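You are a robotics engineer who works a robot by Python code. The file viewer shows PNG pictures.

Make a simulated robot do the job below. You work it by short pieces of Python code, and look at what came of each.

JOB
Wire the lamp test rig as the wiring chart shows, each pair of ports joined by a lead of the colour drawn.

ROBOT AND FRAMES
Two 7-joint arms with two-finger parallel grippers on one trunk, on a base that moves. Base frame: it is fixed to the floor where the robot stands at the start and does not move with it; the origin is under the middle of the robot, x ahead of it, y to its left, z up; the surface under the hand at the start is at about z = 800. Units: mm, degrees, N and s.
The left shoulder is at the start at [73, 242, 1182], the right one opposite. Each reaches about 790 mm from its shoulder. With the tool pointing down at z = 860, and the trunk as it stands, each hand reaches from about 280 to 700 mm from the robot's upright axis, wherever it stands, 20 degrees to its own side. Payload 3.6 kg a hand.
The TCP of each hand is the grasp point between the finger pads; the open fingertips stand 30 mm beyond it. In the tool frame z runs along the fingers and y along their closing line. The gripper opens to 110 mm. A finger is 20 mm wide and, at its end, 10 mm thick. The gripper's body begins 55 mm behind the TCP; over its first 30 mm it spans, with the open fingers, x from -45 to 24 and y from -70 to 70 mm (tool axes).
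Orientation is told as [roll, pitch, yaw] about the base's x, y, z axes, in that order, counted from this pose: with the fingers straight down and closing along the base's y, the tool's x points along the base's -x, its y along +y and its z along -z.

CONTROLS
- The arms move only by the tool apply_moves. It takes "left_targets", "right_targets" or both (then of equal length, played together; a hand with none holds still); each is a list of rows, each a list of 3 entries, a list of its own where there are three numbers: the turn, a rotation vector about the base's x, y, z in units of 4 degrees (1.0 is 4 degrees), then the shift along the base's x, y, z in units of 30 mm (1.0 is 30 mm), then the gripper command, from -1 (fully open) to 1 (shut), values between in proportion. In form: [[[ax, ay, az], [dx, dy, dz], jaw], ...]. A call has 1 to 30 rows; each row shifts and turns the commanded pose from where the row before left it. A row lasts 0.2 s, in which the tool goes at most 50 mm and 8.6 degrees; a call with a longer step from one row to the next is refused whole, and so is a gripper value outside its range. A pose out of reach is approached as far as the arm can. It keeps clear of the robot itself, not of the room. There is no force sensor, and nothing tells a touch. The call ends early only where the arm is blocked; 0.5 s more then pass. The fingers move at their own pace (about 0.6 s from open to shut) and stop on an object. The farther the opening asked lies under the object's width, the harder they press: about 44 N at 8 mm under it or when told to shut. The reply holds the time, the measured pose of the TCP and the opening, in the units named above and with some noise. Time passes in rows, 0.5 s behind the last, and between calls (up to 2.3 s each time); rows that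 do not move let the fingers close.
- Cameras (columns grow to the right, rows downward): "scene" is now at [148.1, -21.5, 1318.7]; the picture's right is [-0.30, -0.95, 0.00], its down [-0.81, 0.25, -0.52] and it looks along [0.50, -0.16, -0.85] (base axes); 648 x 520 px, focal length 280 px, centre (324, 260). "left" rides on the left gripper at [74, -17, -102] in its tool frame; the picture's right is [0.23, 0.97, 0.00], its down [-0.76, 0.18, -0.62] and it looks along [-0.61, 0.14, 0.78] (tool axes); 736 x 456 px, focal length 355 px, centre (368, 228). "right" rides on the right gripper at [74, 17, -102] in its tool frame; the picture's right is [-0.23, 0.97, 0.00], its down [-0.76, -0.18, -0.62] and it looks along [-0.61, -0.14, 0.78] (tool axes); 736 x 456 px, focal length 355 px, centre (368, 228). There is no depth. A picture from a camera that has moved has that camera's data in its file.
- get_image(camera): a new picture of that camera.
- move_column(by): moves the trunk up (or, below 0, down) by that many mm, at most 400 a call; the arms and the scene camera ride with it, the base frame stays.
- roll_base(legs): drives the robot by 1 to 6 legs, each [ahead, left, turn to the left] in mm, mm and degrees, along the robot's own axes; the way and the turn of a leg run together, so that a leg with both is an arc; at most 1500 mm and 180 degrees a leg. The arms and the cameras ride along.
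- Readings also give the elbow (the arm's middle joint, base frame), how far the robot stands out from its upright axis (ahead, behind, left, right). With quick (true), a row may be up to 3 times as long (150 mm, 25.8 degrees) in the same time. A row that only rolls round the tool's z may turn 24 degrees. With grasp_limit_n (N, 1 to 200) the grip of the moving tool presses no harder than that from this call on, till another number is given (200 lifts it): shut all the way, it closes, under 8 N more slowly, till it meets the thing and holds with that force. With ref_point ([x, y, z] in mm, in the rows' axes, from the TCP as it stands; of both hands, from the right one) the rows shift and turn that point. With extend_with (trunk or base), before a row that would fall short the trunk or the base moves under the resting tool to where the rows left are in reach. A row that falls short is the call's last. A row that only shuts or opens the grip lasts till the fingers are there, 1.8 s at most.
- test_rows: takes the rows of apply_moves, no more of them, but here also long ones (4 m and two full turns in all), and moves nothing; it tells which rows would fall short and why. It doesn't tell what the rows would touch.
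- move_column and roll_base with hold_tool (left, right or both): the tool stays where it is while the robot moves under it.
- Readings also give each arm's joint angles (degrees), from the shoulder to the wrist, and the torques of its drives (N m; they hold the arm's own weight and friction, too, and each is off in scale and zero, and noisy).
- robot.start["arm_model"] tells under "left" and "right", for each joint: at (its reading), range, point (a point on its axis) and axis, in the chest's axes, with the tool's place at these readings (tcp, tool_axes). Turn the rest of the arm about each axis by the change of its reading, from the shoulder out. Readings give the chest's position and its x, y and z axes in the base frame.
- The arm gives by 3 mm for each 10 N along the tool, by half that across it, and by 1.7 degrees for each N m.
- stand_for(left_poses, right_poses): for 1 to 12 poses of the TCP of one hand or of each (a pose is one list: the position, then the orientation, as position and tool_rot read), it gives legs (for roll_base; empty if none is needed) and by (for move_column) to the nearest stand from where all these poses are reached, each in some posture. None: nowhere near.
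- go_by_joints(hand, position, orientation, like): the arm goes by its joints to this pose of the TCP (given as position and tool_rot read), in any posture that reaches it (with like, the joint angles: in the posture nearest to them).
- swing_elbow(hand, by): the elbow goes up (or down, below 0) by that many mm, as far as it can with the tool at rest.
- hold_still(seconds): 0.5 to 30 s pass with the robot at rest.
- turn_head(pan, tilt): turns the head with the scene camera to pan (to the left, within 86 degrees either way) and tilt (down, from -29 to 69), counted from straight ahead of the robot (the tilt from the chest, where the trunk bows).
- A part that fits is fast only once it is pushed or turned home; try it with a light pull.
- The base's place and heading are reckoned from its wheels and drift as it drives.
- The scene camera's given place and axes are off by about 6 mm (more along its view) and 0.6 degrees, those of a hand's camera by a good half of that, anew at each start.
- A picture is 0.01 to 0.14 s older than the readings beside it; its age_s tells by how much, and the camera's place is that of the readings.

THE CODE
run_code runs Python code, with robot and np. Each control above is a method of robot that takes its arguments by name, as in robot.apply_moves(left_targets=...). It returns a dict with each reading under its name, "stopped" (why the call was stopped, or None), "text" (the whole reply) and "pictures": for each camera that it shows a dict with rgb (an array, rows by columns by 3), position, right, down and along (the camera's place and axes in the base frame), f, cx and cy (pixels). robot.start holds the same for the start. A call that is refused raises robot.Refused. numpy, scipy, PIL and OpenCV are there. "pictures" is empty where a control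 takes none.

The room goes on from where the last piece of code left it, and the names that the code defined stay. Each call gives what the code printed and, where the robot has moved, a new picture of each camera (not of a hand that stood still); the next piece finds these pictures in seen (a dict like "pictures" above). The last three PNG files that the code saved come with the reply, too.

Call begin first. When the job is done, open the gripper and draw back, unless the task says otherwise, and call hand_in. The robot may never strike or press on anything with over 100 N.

Request:
begin()

```text
The code runs in /workdir/runs/start0.
time: 0.0
left_position: [473.3, 26.0, 1122.4]
left_tool_rot: [0.0, 0.0, 0.1]
left_width: 110.2
left_joint angles: [118.1, 14.8, -91.9, 87.8, 146.9, -115.0, 111.5]
left_joint torques: [19.94, 1.8, 5.6, -2.7, 0.07, -0.09, 0.19]
left_elbow: [363.9, 293.5, 1286.9]
right_position: [297.6, -351.0, 1168.1]
right_tool_rot: [0.0, 0.0, 0.2]
right_width: 109.9
right_joint angles: [26.8, 137.2, -3.1, 130.6, 163.9, -90.5, 51.8]
right_joint torques: [4.15, 6.87, 3.59, -3.84, -0.03, -0.03, 0.01]
right_elbow: [28.9, -454.7, 1407.9]
trunk travel left (down, up): [-298.0, 465.0]
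robot x, y, heading: [-4.6, -1.4, 0.3]
stands out: [530.0, 275.0, 353.0, 532.0]
chest position: [54.5, 0.4, 1185.6]
chest axes: [[0.9888, 0.0, -0.1496], [0.0, 1.0, 0.0001], [0.1496, -0.0001, 0.9888]]
head pan, tilt: [-17.3, 58.3]
at 0 s; pictures: scene, right, left
```

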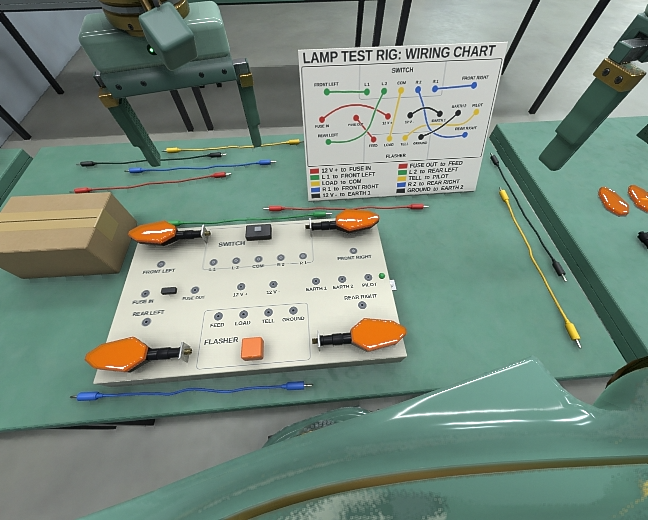

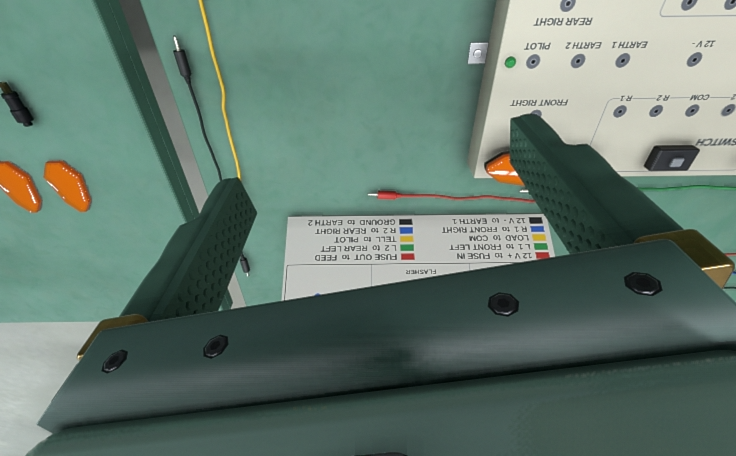

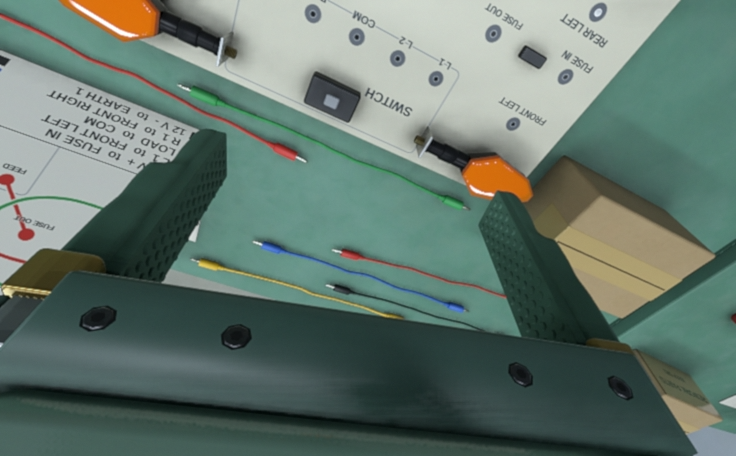

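```python
from PIL import Image
import cv2, json
print(robot.start.keys())
print(robot.start['arm_model'])
P=robot.start['pictures']
for k,p in P.items():
    print(k,{a:b for a,b in p.items() if a!='rgb'})
def crop(img,x0,y0,x1,y1,s,name):
    im=Image.fromarray(img[y0:y1,x0:x1]).resize((int((x1-x0)*s),int((y1-y0)*s)),Image.BICUBIC); im.save(name)
crop(P['scene']['rgb'],290,35,520,215,5,'a.png')
crop(P['scene']['rgb'],60,130,430,420,3.5,'b.png')
```

```text
dict_keys(['stopped', 'text', 'time', 'left_position', 'left_tool_rot', 'left_width', 'left_joint angles', 'left_joint torques', 'left_elbow', 'right_position', 'right_tool_rot', 'right_width', 'right_joint angles', 'right_joint torques', 'right_elbow', 'trunk travel left (down, up)', 'robot x, y, heading', 'stands out', 'chest position', 'chest axes', 'head pan, tilt', 'pictures', 'arm_model'])
{'left': {'at': [118.06, 14.77, -91.88, 87.75, 146.86, -115.0, 111.5], 'range': [[-66.0, 170.0], [-23.0, 147.0], [-147.0, 147.0], [2.0, 144.0], [-164.0, 164.0], [-164.0, 164.0], [-172.0, 172.0]], 'point': [[19.4, 173.8, 0.2], [19.4, 241.9, 0.2], [99.3, 265.7, 42.8], [292.6, 293.3, 144.8], [342.4, 213.7, 168.1], [396.0, 26.6, 189.4], [404.2, 26.5, 135.0]], 'axis': [[0.0, -1.0, 0.0001], [-0.4708, 0.0001, 0.8822], [-0.8531, -0.255, -0.4552], [0.4632, 0.0315, -0.8857], [-0.2735, 0.9557, -0.109], [-0.8717, 0.3166, 0.3741], [-0.1494, 0.0002, 0.9888]], 'slides': [False, False, False, False, False, False, False], 'tcp': [424.3, 26.5, 1.5], 'tool_axes': [[-0.9888, -0.001, -0.1494], [-0.001, 1.0, -0.0003], [0.1494, -0.0002, -0.9888]]}, 'right': {'at': [26.81, 137.21, -3.06, 130.63, 163.86, -90.52, 51.79], 'range': [[-66.0, 170.0], [-23.0, 147.0], [-147.0, 147.0], [2.0, 144.0], [-164.0, 164.0], [-164.0, 164.0], [-172.0, 172.0]], 'point':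 [[19.4, -173.5, 0.2], [19.4, -241.5, 0.2], [-11.6, -305.1, 61.5], [-57.5, -454.6, 216.8], [35.8, -432.4, 229.2], [212.9, -351.6, 207.8], [221.1, -351.5, 153.5]], 'axis': [[0.0, -1.0, 0.0001], [-0.8923, 0.0, -0.4514], [-0.3313, -0.6793, 0.6549], [-0.2585, 0.7329, 0.6294], [0.9044, 0.4125, -0.1089], [0.7491, -0.5335, -0.3928], [0.1497, 0.0006, -0.9887]], 'slides': [False, False, False, False, False, False, False], 'tcp': [241.3, -351.5, 20.0], 'tool_axes': [[-0.9887, -0.0027, -0.1497], [-0.0027, 1.0, 0.0002], [0.1497, 0.0006, -0.9887]]}}
scene {'position': array([ 148.1,  -21.5, 1318.7]), 'right': array([-0.2982, -0.9545,  0.    ]), 'down': array([-0.8127,  0.2539, -0.5245]), 'along': array([ 0.5007, -0.1564, -0.8514]), 'f': 280.0, 'cx': 324.0, 'cy': 260.0, 'age_s': 0.103}
right {'position': array([ 220.8, -334. , 1268.6]), 'right': array([0.2229, 0.9748, 0.0015]), 'down': array([ 0.7619, -0.1751,  0.6236]), 'along': array([ 0.6082, -0.1379, -0.7817]), 'f': 354.7, 'cx': 368.0, 'cy': 228.0, 'age_s': 0.102}
left {'position': array([ 400.6,    8.7, 1224.2]), 'right': array([-2.281e-01,  9.736e-01, -7.000e-04]), 'down': array([0.7615, 0.1788, 0.623 ]), 'along': array([ 0.6067,  0.1416, -0.7822]), 'f': 354.7, 'cx': 368.0, 'cy': 228.0, 'age_s': 0.111}
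at 0 s; pictures: a.png, b.png
```

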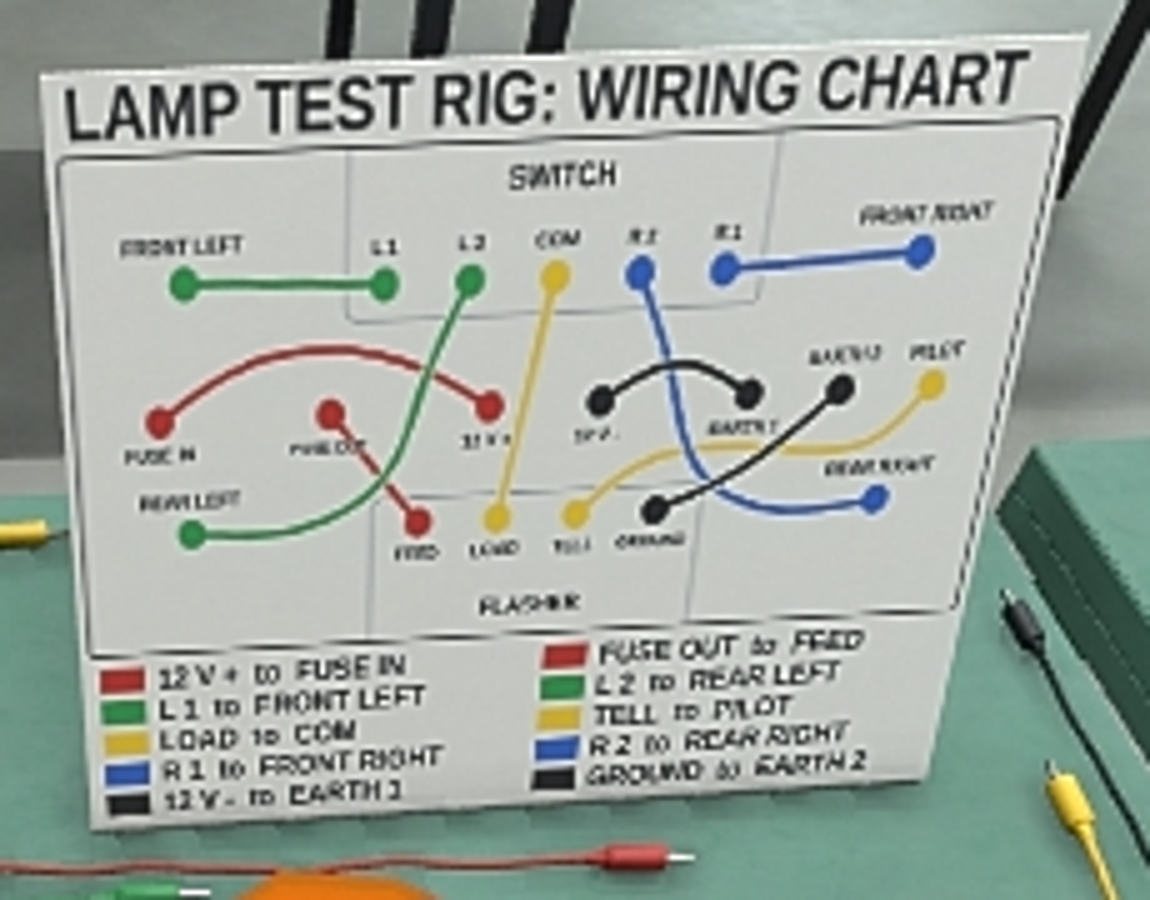

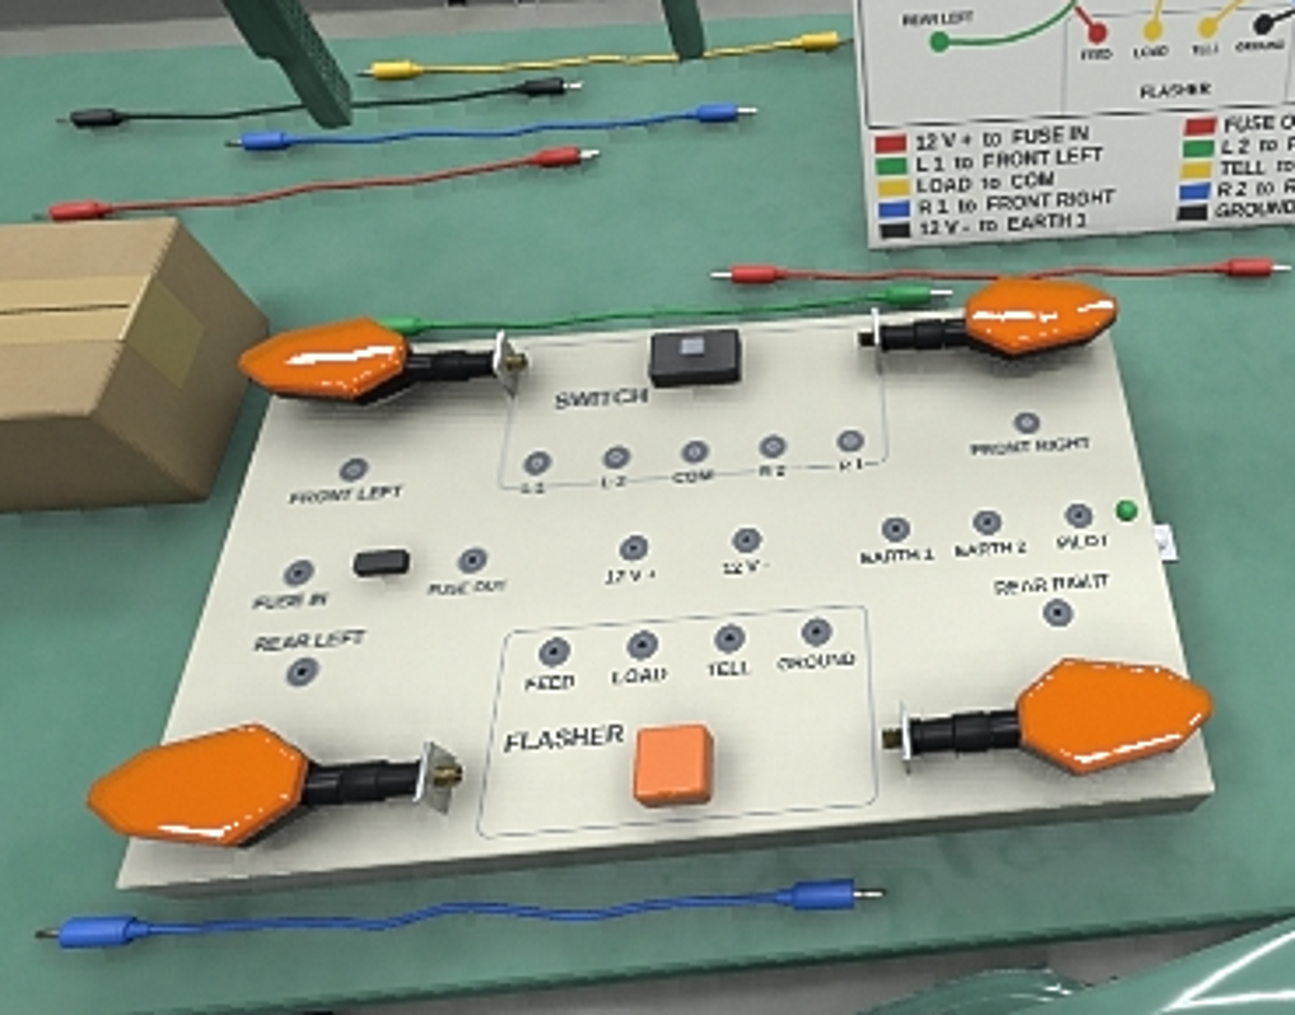

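```python
r=robot.turn_head(pan=25,tilt=55)
print(r['text'])
A=robot.get_image(camera='scene')['pictures']['scene']
Image.fromarray(A['rgb']).resize((1296,1040),Image.BICUBIC).save('a.png')
r=robot.turn_head(pan=-50,tilt=55)
B=robot.get_image(camera='scene')['pictures']['scene']
Image.fromarray(B['rgb']).resize((1296,1040),Image.BICUBIC).save('b.png')
r=robot.turn_head(pan=-10,tilt=50)
```

```text
time: 1.5
left_position: [473.3, 26.0, 1122.4]
left_tool_rot: [0.0, 0.0, 0.1]
left_width: 110.2
left_joint angles: [118.1, 14.8, -91.9, 87.8, 146.9, -115.0, 111.5]
left_joint torques: [19.78, 2.1, 5.88, -2.7, -0.03, -0.09, 0.15]
left_elbow: [363.9, 293.5, 1286.9]
right_position: [297.6, -351.0, 1168.1]
right_tool_rot: [-0.1, 0.0, 0.2]
right_width: 109.9
right_joint angles: [26.8, 137.2, -3.1, 130.6, 163.9, -90.5, 51.8]
right_joint torques: [4.15, 6.94, 3.54, -3.85, -0.03, -0.02, 0.01]
right_elbow: [28.9, -454.7, 1407.9]
trunk travel left (down, up): [-298.0, 465.0]
robot x, y, heading: [-4.6, -1.4, 0.3]
stands out: [530.0, 275.0, 353.0, 532.0]
chest position: [54.5, 0.4, 1185.6]
chest axes: [[0.9888, 0.0, -0.1496], [0.0, 1.0, 0.0001], [0.1496, -0.0001, 0.9888]]
head pan, tilt: [24.9, 55.1]
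at 5 s; pictures: scene, a.png, b.png
```

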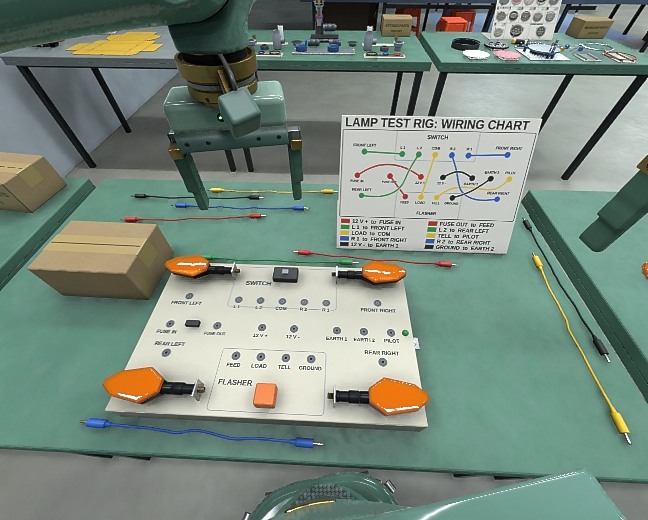

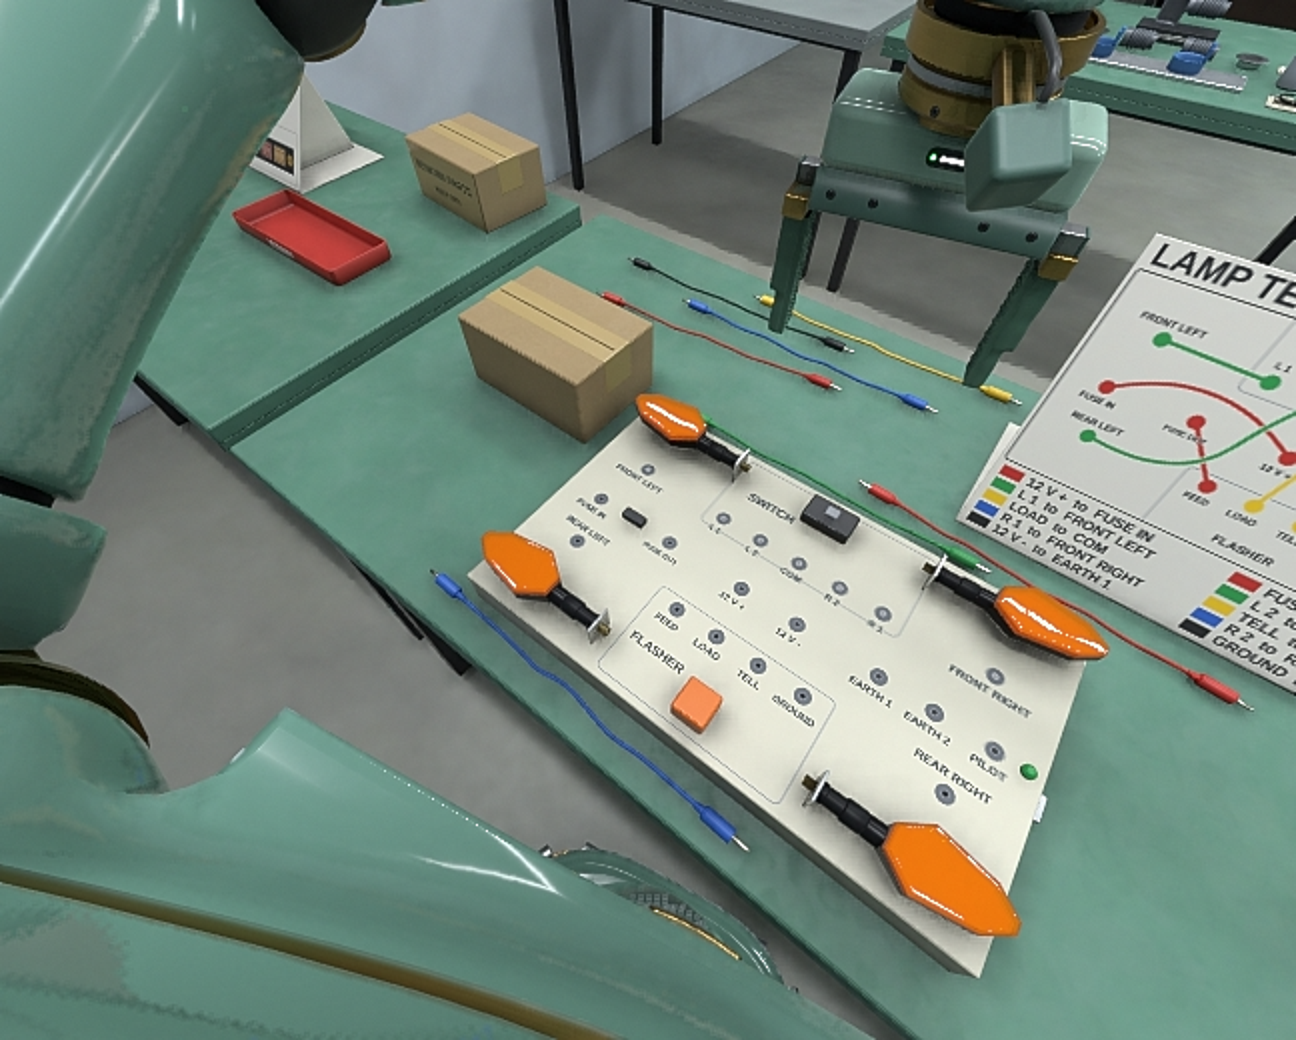

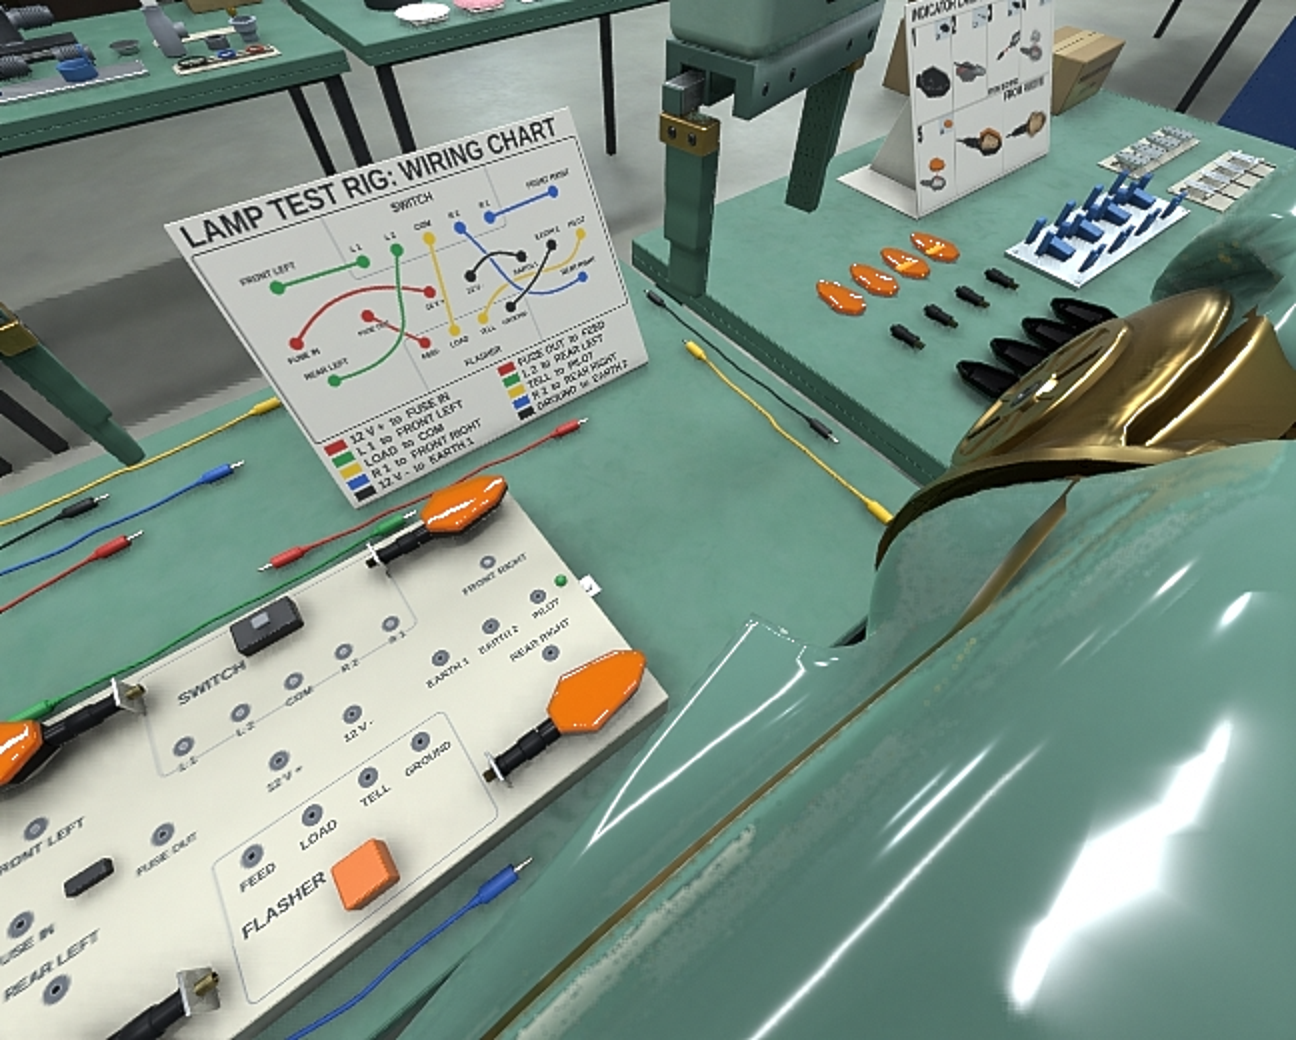

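```python
lib = r'''
import numpy as np, cv2, pickle, time
from PIL import Image, ImageDraw
from scipy.spatial.transform import Rotation as Rot
from scipy.optimize import least_squares
np.set_printoptions(precision=2,suppress=True,linewidth=160)
R0=np.diag([-1.,1,-1])
def rpy2R(rpy): return Rot.from_euler('xyz',rpy,degrees=True).as_matrix()@R0
def R2rpy(R): return Rot.from_matrix(R@R0).as_euler('xyz',degrees=True)
def unit(v):
    v=np.array(v,float); return v/np.linalg.norm(v)
def camR(p): return np.stack([p['right'],p['down'],p['along']],1)
def ray(p,uv):
    d=camR(p)@np.array([(uv[0]-p['cx'])/p['f'],(uv[1]-p['cy'])/p['f'],1.]); return np.array(p['position'],float),unit(d)
def onz(p,uv,z):
    o,d=ray(p,uv); return o+d*(z-o[2])/d[2]
def proj(p,X):
    q=(np.array(X,float)-p['position'])@camR(p)
    return np.stack([p['cx']+p['f']*q[...,0]/q[...,2],p['cy']+p['f']*q[...,1]/q[...,2]],-1)
def tri(obs):
    A=np.zeros((3,3));b=np.zeros(3)
    rs=[ray(p,uv) for p,uv in obs]
    for o,d in rs:
        M=np.eye(3)-np.outer(d,d);A+=M;b+=M@o
    X=np.linalg.solve(A,b)
    return X,[round(float(np.linalg.norm(np.cross(X-o,d))),2) for o,d in rs]
def crop(img,x0,y0,x1,y1,s,name):
    im=Image.fromarray(img[y0:y1,x0:x1]).resize((int((x1-x0)*s),int((y1-y0)*s)),Image.BICUBIC); im.save(name)
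'''
open('lib0.py','w').write(lib); exec(lib)
S=P['scene'];L=P['left'];Rr=P['right']
print('COM',tri([(S,(258.3,259)),(L,(357,37)),(Rr,(692,110))]))
print('L1',tri([(S,(213.6,262.3)),(L,(436,79))]))
print('FL',tri([(S,(161,264)),(L,(513,124))]))
print('pilot',tri([(S,(368,277)),(Rr,(533,62))]))
print('red pin',tri([(S,(263,208)),(L,(306,161))]))
print('red pin2',tri([(S,(428,206.5)),(Rr,(369,194))]))
for n,uv in dict(tFL=(0,430),tFR=(600,376),tBL=(30,148),tB=(290,131),chartL=(308,200),chartR=(476,190),yel1=(302,142),yel2=(163,150),red=(72,191),blue1=(72,397),blue2=(312,385),y1=(580,346),y2=(500,188),b1=(566,282),b2=(492,153)).items():
    print(n,onz(S,uv,800))
```

```text
COM (array([466.9 ,  15.4 , 843.08]), [1.95, 3.48, 5.08])
L1 (array([490.  , 102.21, 840.26]), [0.41, 0.41])
FL (array([515.4 , 201.61, 842.53]), [0.23, 0.23])
pilot (array([ 362.39, -177.11,  846.6 ]), [1.77, 1.77])
red pin (array([631.8 , -19.27, 810.03]), [0.75, 0.75])
red pin2 (array([ 513.37, -398.08,  812.42]), [1.79, 1.79])
tFL [304.32 467.23 800.  ]
tFR [  85.04 -503.01  800.  ]
tBL [1068.83  580.2   800.  ]
tB [ 923.34 -155.46  800.  ]
chartL [ 633.73 -131.18  800.  ]
chartR [ 538.41 -552.99  800.  ]
yel1 [ 861.21 -176.53  800.  ]
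yel2 [944.97 213.75 800.  ]
red [844.36 438.25 800.  ]
blue1 [321.98 365.59 800.  ]
blue2 [220.09 -22.52 800.  ]
y1 [ 137.06 -508.75  800.  ]
y2 [ 526.15 -616.31  800.  ]
b1 [ 252.18 -580.18  800.  ]
b2 [ 651.96 -679.77  800.  ]
at 5 s; pictures: none, as the robot has not moved
```

```python
lib1 = r'''
ST={'r':robot.start}
JAW={'left':-1.,'right':-1.}
def upd(r):
    if 'left_position' in r: ST['r']=r
    return r
def pose(h):
    r=ST['r']; return np.array(r[h+'_position'],float),rpy2R(r[h+'_tool_rot'])
def w2j(w): return float(np.clip(1-2*w/110.,-1,1))
def mkrows(p0,Ra,way,jaw0,step=40,rstep=7.5):
    rows=[];j=jaw0
    for w in way:
        p1=p0 if w[0] is None else np.array(w[0],float); Rb=Ra if w[1] is None else w[1]
        if len(w)>2 and w[2] is not None: j=w[2]
        st=w[3] if len(w)>3 else step
        rv=Rot.from_matrix(Rb@Ra.T).as_rotvec(degrees=True); d=p1-p0
        n=max(1,int(np.ceil(max(np.linalg.norm(d)/st,np.linalg.norm(rv)/rstep))))
        rows+=[[list(map(float,rv/n/4)),list(map(float,d/n/30)),float(j)] for _ in range(n)]
        p0,Ra=p1,Rb
    return rows,j
def play(h,rows,**kw):
    for i in range(0,len(rows),30):
        r=upd(robot.apply_moves(**{h+'_targets':rows[i:i+30]},**kw))
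        JAW[h]=rows[min(i+29,len(rows)-1)][2]
        if r['stopped']:
            print('STOPPED',r['stopped']); return r
    return r
def path(h,way,step=40,rstep=7.5,**kw):
    p,R=pose(h); rows,j=mkrows(p,R,way,JAW[h],step,rstep)
    return play(h,rows,**kw)
def go(h,p=None,R=None,jaw=None,step=40,**kw): return path(h,[(p,R,jaw)],step,**kw)
def test(h,way):
    p,R=pose(h); rows,j=mkrows(p,R,way,JAW[h],4000,170)
    return robot.test_rows(**{h+'_targets':rows})['text']
def show(hs=('left','right')):
    r=ST['r']
    if isinstance(hs,str): hs=[hs]
    for h in hs: print(h,r[h+'_position'],r[h+'_tool_rot'],'w',r[h+'_width'],'q',r[h+'_joint angles'],'elb',r[h+'_elbow'])
    print('t',r['time'],'base',r['robot x, y, heading'],'chest',r['chest position'])
def pic(c):
    return robot.get_image(camera=c)['pictures'][c]
def big(p,name,s=2):
    im=Image.fromarray(p['rgb']); im.resize((int(im.width*s),int(im.height*s)),Image.BICUBIC).save(name)
'''
open('lib1.py','w').write(lib1); exec(lib1)
r=upd(robot.move_column(by=300)); print(r['text'])
r=upd(robot.turn_head(pan=-5,tilt=50))
S2=pic('scene'); big(S2,'a.png')
```

```text
time: 9.0
left_position: [473.4, 25.4, 1421.7]
left_tool_rot: [0.0, -0.4, 0.1]
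left_width: 110.2
left_joint angles: [113.8, 9.8, -101.8, 73.8, 148.8, -108.7, 96.4]
left_joint torques: [21.32, 2.83, 5.32, -3.59, 0.18, -0.23, 0.26]
left_elbow: [311.9, 263.9, 1602.3]
right_position: [296.2, -352.1, 1468.2]
right_tool_rot: [0.0, 0.1, 0.1]
right_width: 109.9
right_joint angles: [5.9, 140.2, 1.9, 122.0, 163.3, -85.8, 47.0]
right_joint torques: [6.95, 7.47, 3.76, -4.21, 0.05, -0.11, -0.01]
right_elbow: [28.7, -440.4, 1723.8]
trunk travel left (down, up): [-598.0, 165.0]
robot x, y, heading: [-4.6, -1.4, 0.3]
stands out: [528.0, 275.0, 336.0, 516.0]
chest position: [3.5, -0.8, 1483.1]
chest axes: [[1.0, 0.0, -0.0078], [0.0, 1.0, 0.0001], [0.0078, -0.0001, 1.0]]
head pan, tilt: [-10.1, 50.0]
at 10 s; pictures: scene, right, left, a.png
```

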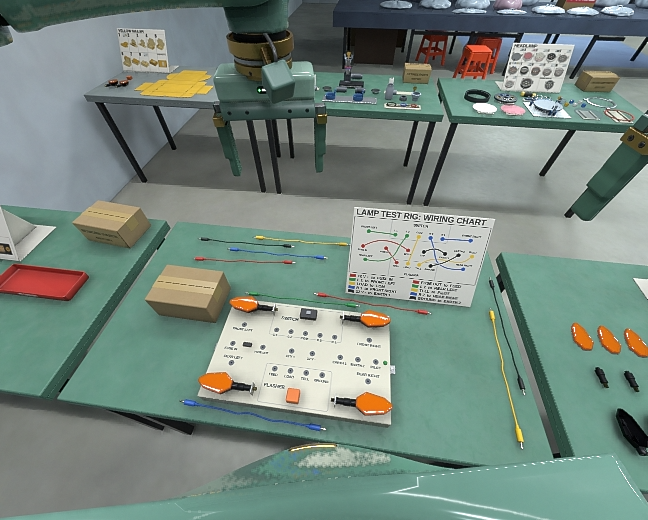

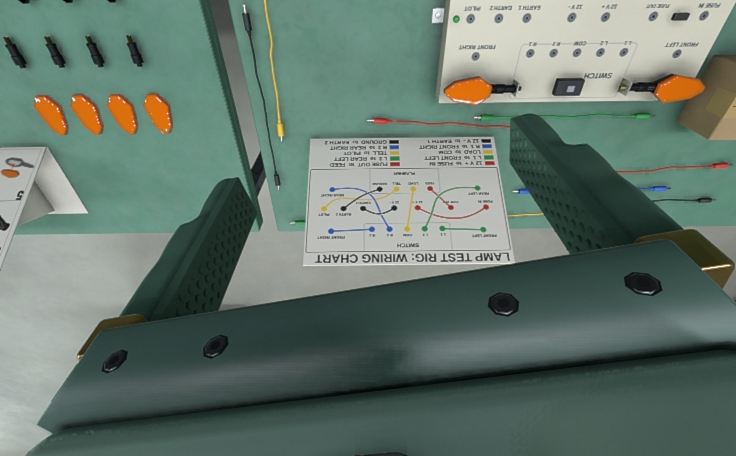

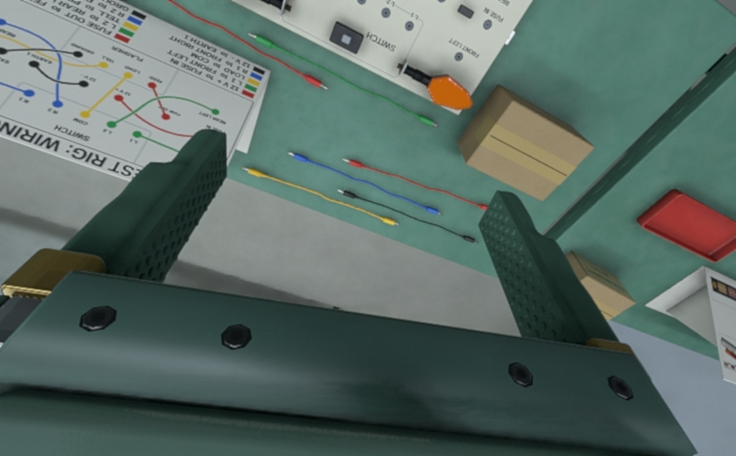

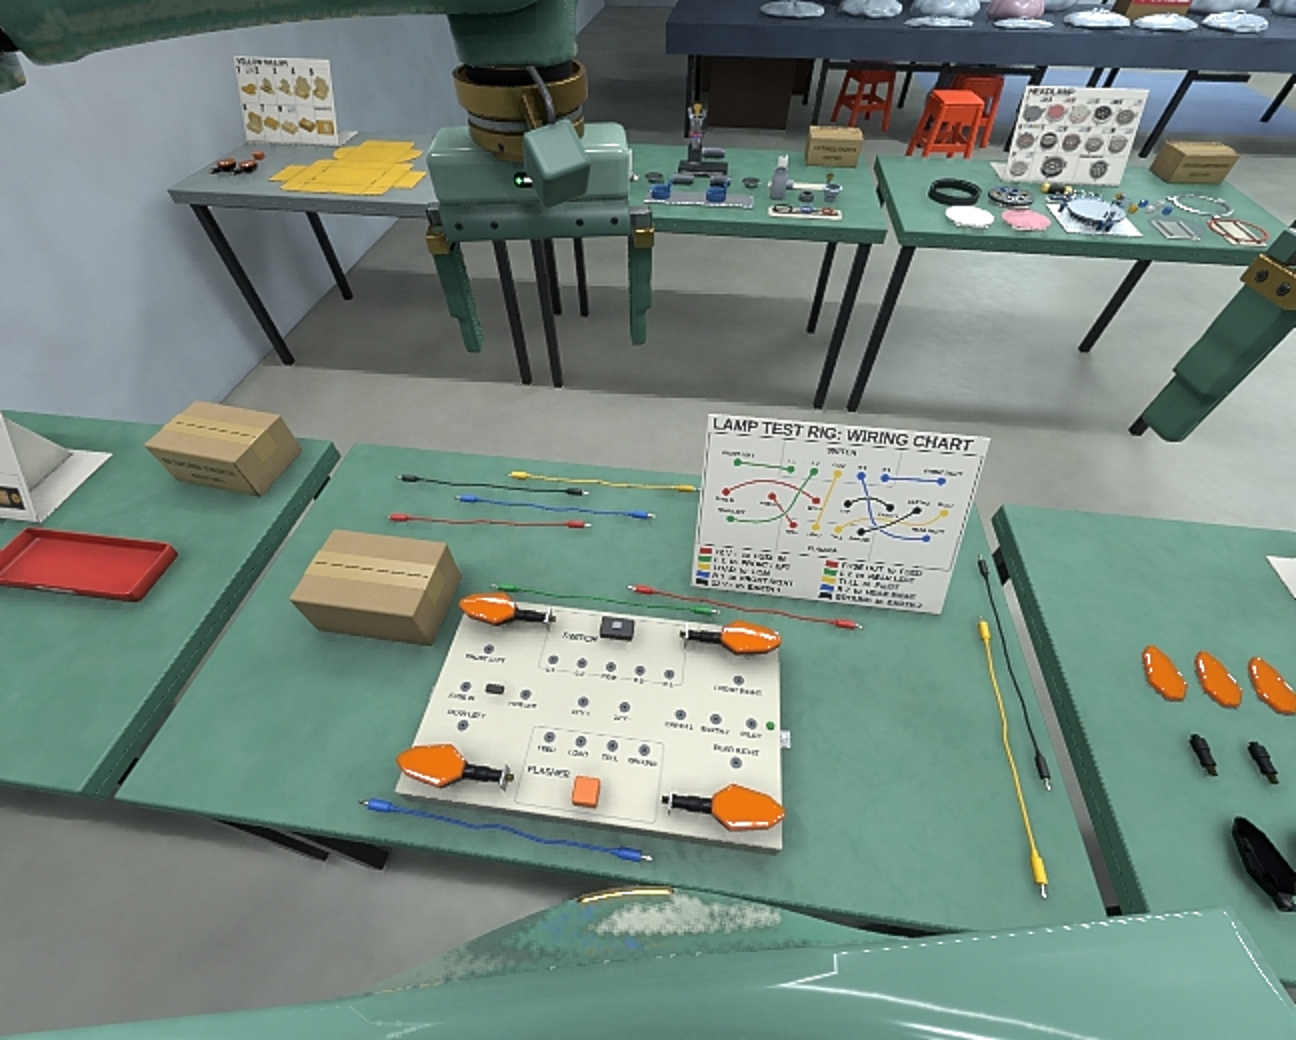

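```python
Hs=dict(seen)
print(test('right',[([620,-480,1400],rpy2R([0,15,-15]))]))
print(test('left',[([600,200,1300],rpy2R([0,15,-15]))]))
go('right',[620,-480,1400],rpy2R([0,15,-15]))
go('left',[600,200,1300],rpy2R([0,15,-15]))
show()
R1=pic('right');L1=pic('left')
big(R1,'a.png');big(L1,'b.png')
```

```text
right hand would fall short: row 1 (row 1: joint 1, 5 at its end (1 is at the shoulder); short by 105.0 mm and 6.0 degrees; no clear posture reaches the last pose from here; it does with the base 200.0 mm ahead and 0.0 to the left; with extend_with the robot looks for a place from which the rows are in reach)
left hand would fall short: row 1 (row 1: the arm is stretched; short by 40.0 mm and 3.0 degrees; no clear posture reaches the last pose from here; it does with the base 100.0 mm ahead and 0.0 to the left; it does with the tool turned by [14.0, -26.0, -5.0] degrees about the base axes; with extend_with the robot looks for a place from which the rows are in reach)
left [580.1, 173.3, 1318.4] [-0.1, 12.6, -12.7] w 110.2 q [93.6, 0.0, -99.5, 15.8, 147.4, -129.6, 49.6] elb [334.8, 211.9, 1496.3]
right [522.9, -442.2, 1421.5] [0.2, 10.2, -10.6] w 109.9 q [-65.5, 143.0, 56.5, 39.4, 165.0, -130.3, 55.6] elb [267.1, -407.8, 1577.6]
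t 14.3 base [-4.6, -1.4, 0.3] chest [3.4, 0.5, 1483.8]
at 14 s; pictures: scene, right, left, a.png, b.png
```

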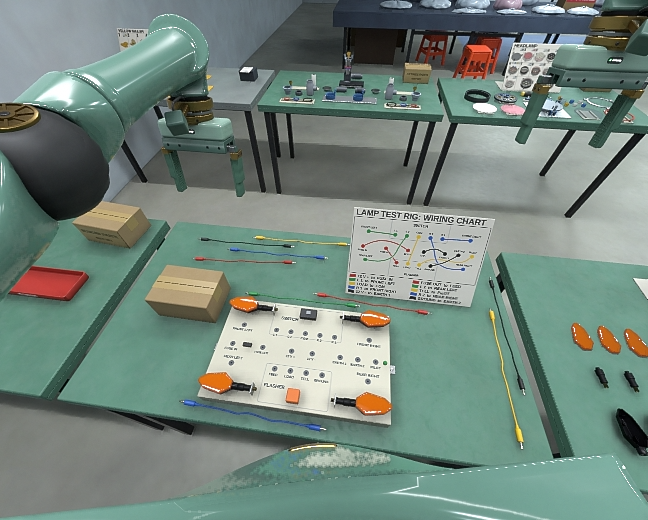

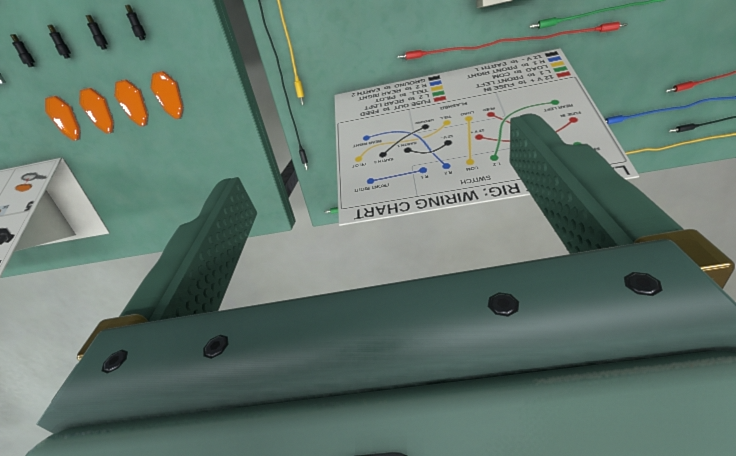

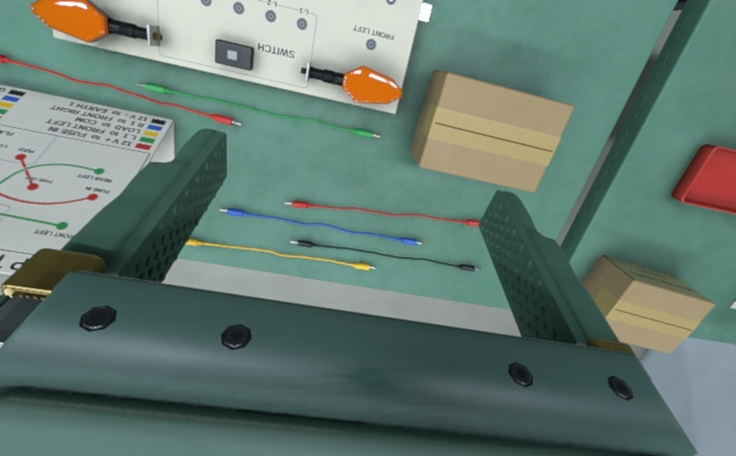

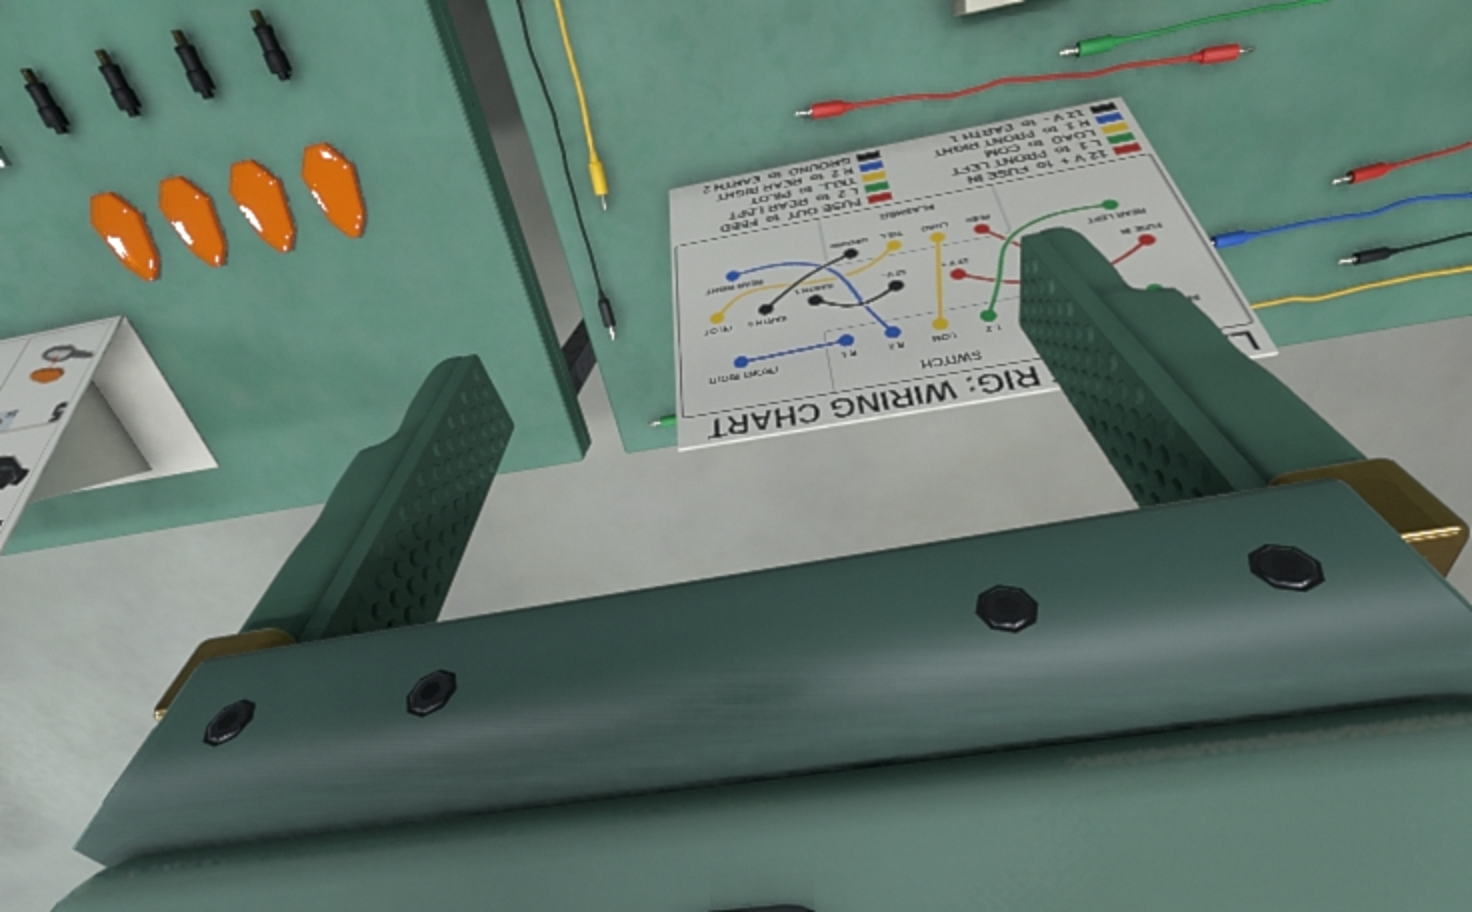

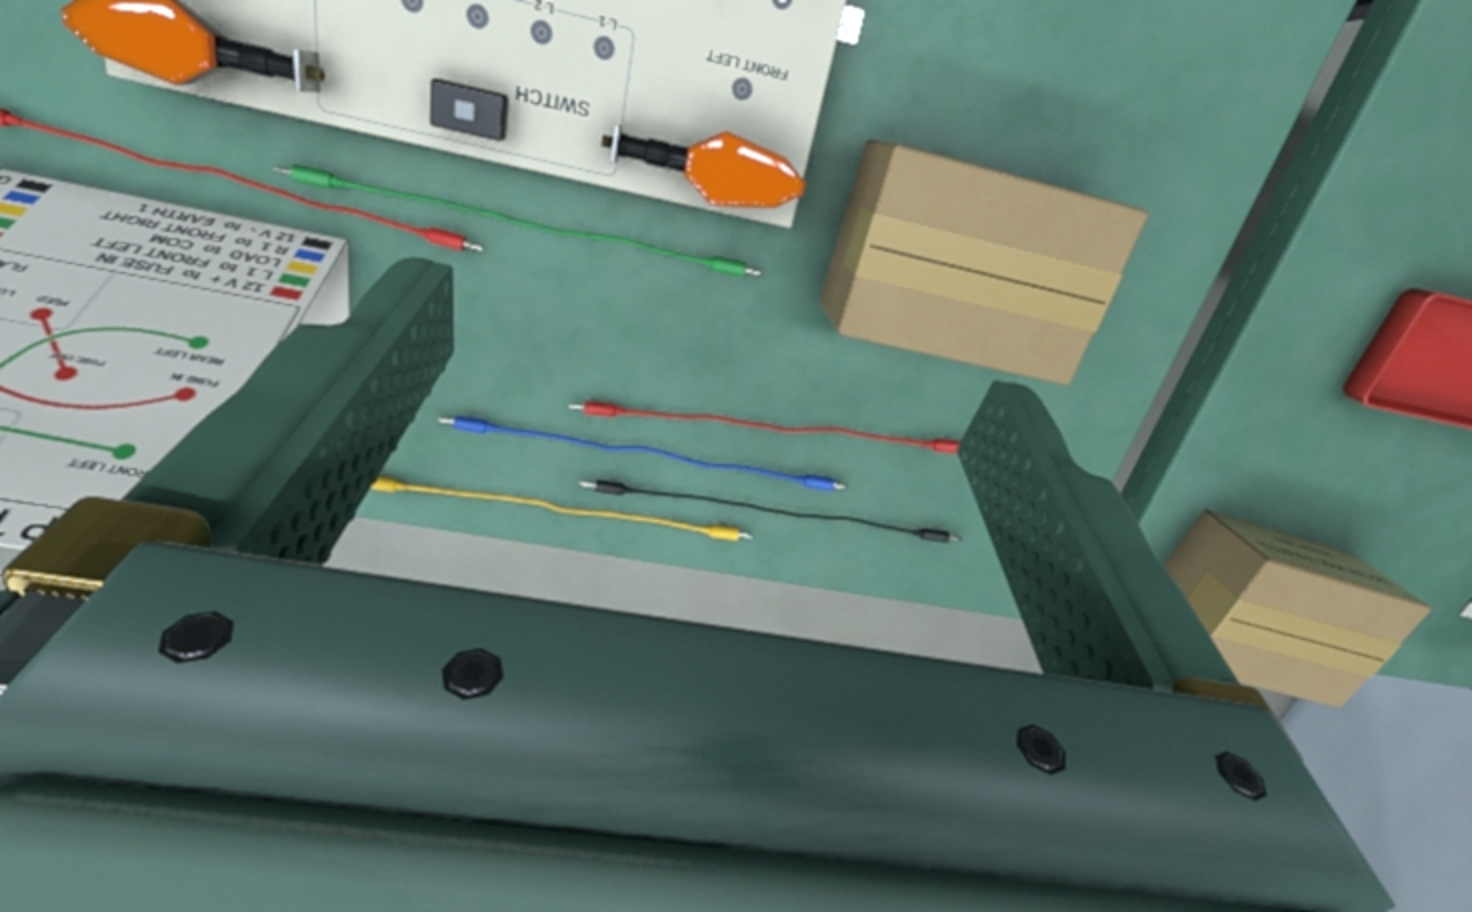

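```python
Z=803
def f(p,u,v,z=Z,s=2): return onz(p,(u/s-.25*(s==2),v/s-.25*(s==2)),z)
print('table corners',f(S2,117,797),f(S2,355,446),f(S2,1110,945),f(R1,627,452),f(R1,1470,312))
print('green hidden pin',f(R1,650,425,808), tri([(R1,(325,212.3)),(Hs['right'],(290,222))]))
print('chart top R',tri([(R1,(339,224.5)),(Hs['right'],(303,265)),(S2,(495.5,218.5))]))
print('chart top L',tri([(R1,(638,176.5)),(Hs['right'],(515,262)),(S2,(354,207))]))
print('chart bot R',tri([(R1,(334.5,94)),(Hs['right'],(309.5,138)),(S2,(471,306))]))
print('chart bot L',tri([(R1,(561,48.5)),(Hs['right'],(494,137)),(S2,(345,292))]))
print('chart foot',f(Hs['left'],248,152,s=1))
for n,a,b in [('green',(275,170),(761,272)),('redfar',(570,406),(975,448)),('blue',(440,420),(846,487)),('black',(582,484),(960,538)),('yel',(355,483),(752,537))]:
    A,B=f(L1,*a,808),f(L1,*b,808);print(n,A,B,np.linalg.norm(A-B))
for n,a,b in [('red',(627,588),(864,627)),('blue',(360,803),(653,859)),('yel',(982,616),(1044,898)),('blk',(980,554),(1049,790))]:
    A,B=f(S2,*a,808),f(S2,*b,808);print(n,A,B,np.linalg.norm(A-B))
print('rig',[f(S2,*c,842) for c in [(396,793),(783,848),(780,630),(470,598)]])
print('box',[f(S2,*c) for c in [(308,628),(425,645),(457,590)]], tri([(L1,(535,190)),(S2,(166,265))]))
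```

```text
table corners [359.83 697.21 803.  ] [1052.64  546.69  803.  ] [  85.99 -553.35  803.  ] [ 767.76 -711.22  803.  ] [955.46 162.09 803.  ]
green hidden pin [ 744.85 -668.39  808.  ] (array([ 747.99, -671.14,  800.35]), [0.52, 0.52])
chart top R (array([ 667.31, -563.86, 1077.35]), [1.53, 3.25, 2.22])
chart top L (array([ 761.37, -161.04, 1069.91]), [1.09, 3.94, 4.58])
chart bot R (array([ 522.68, -533.08,  825.21]), [1.05, 4.16, 3.29])
chart bot L (array([ 616.55, -129.37,  818.35]), [1.65, 3.79, 5.43])
chart foot [ 808.09 -167.63  803.  ]
green [ 573.19 -170.54  808.  ] [656.86 219.84 808.  ] 399.2424833254215
redfar [779.93  41.82 808.  ] [832.32 437.14 808.  ] 398.7745924508254
blue [791.87 -80.45 808.  ] [873.47 310.18 808.  ] 399.06231326564284
black [863.4  45.2 808. ] [938.52 437.16 808.  ] 399.0953659184136
yel [ 856.83 -173.52  808.  ] [930.62 215.12 808.  ] 395.5896420302102
red [631.88 -17.94 808.  ] [ 520.57 -403.46  808.  ] 401.2675714176545
blue [321.16 362.78 808.  ] [220.83 -24.47 808.  ] 400.03119330566574
yel [ 523.13 -607.62  808.  ] [ 136.87 -497.82  808.  ] 401.56635085682495
blk [ 647.78 -664.75  808.  ] [ 253.85 -571.2   808.  ] 404.8843640139347
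rig [array([319.88, 303.53, 842.  ]), array([ 212.99, -184.65,  842.  ]), array([ 509.61, -253.16,  842.  ]), array([613.27, 241.39, 842.  ])]
box [array([603.82, 515.23, 803.  ]), array([554.8 , 316.35, 803.  ]), array([657.53, 278.2 , 803.  ])] (array([725.98, 465.13, 904.73]), [0.04, 0.04])
at 14 s; pictures: none, as the robot has not moved
```

```python
TH=-12.4
def Rz(a): return Rot.from_euler('z',a,degrees=True).as_matrix()
def Ry(a): return Rot.from_euler('y',a,degrees=True).as_matrix()
def Rx(a): return Rot.from_euler('x',a,degrees=True).as_matrix()
T2B=Rz(TH)
def tb(u,v,z): return T2B@np.array([u,v,z],float)
def bt(p): return T2B.T@np.array(p,float)
def sf(h,lst):
    r=robot.stand_for(**{h+'_poses':[[*map(float,p),*map(float,R2rpy(R))] for p,R in lst]})
    return r['text']
for u in (700,750,800,875):
  for pit in (0,-30,-50):
    print(u,pit,sf('left',[(tb(u,240,830),T2B@Ry(pit)@R0)]))
```

```text
700 0 legs: [[0.0, 0.0, -60.0]]
by: -400.0
700 -30 legs: [[75.0, 0.0, 0.0], [0.0, 0.0, -15.0]]
by: -300.0
700 -50 legs: []
by: -500.0
750 0 legs: [[75.0, 0.0, 0.0], [0.0, 0.0, -60.0]]
by: -300.0
750 -30 legs: [[75.0, 0.0, 0.0], [0.0, 0.0, -30.0]]
by: -300.0
750 -50 legs: [[0.0, 0.0, -30.0]]
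by: -400.0
800 0 legs: [[150.0, 225.0, 0.0], [0.0, 0.0, -90.0]]
by: -300.0
800 -30 legs: [[75.0, 0.0, 0.0], [0.0, 0.0, -60.0]]
by: -300.0
800 -50 legs: [[75.0, -75.0, 0.0], [0.0, 0.0, -30.0]]
by: -300.0
875 0 legs: [[1050.0, -75.0, 0.0]]
by: -100.0
875 -30 legs: [[150.0, 225.0, 0.0], [0.0, 0.0, -90.0]]
by: -300.0
875 -50 legs: [[75.0, 0.0, 0.0], [0.0, 0.0, -60.0]]
by: -300.0
at 14 s; pictures: scene
```

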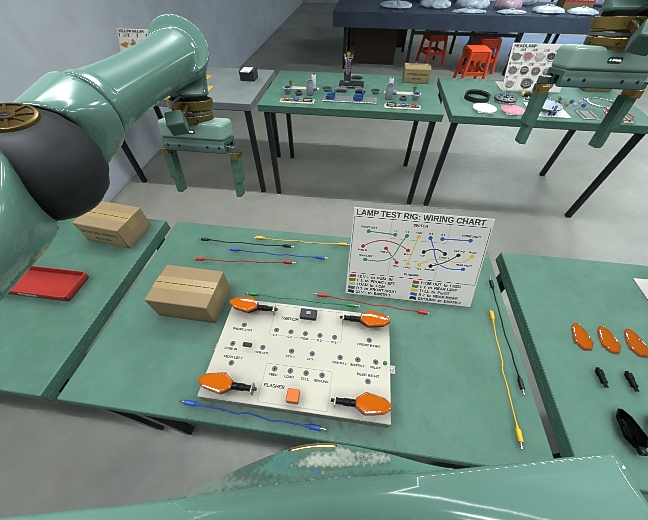

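```python
def trygo(h,p,R,jaw=None,**kw):
    t=test(h,[(p,R)])
    if 'fall short' in t:
        print('NOT GOING',t); return None
    return go(h,p,R,jaw,**kw)
print(test('right',[([330,-350,1400],R0)]))
trygo('right',[330,-350,1400],R0)
trygo('left',[330,350,1400],R0)
show()
ims=[]
for pan,tilt in [(85,25),(-85,25),(85,62),(-85,62)]:
    upd(robot.turn_head(pan=pan,tilt=tilt)); ims.append(pic('scene'))
Image.fromarray(np.vstack([np.hstack([ims[0]['rgb'],ims[1]['rgb']]),np.hstack([ims[2]['rgb'],ims[3]['rgb']])])).save('a.png')
upd(robot.turn_head(pan=-12,tilt=60));
```

```text
every row is in reach
left [330.4, 349.5, 1402.9] [0.3, -0.1, -0.2] w 110.2 q [114.7, 75.9, -95.4, 122.1, 150.3, -127.9, 93.0] elb [118.5, 536.7, 1523.4]
right [334.8, -350.2, 1400.6] [0.2, 0.2, -0.2] w 109.9 q [-37.1, 108.0, 51.3, 121.3, 146.1, -113.6, 82.0] elb [109.6, -530.6, 1567.7]
t 18.6 base [-4.6, -1.4, 0.3] chest [4.0, -1.1, 1483.7]
at 31 s; pictures: scene, right, left, a.png
```

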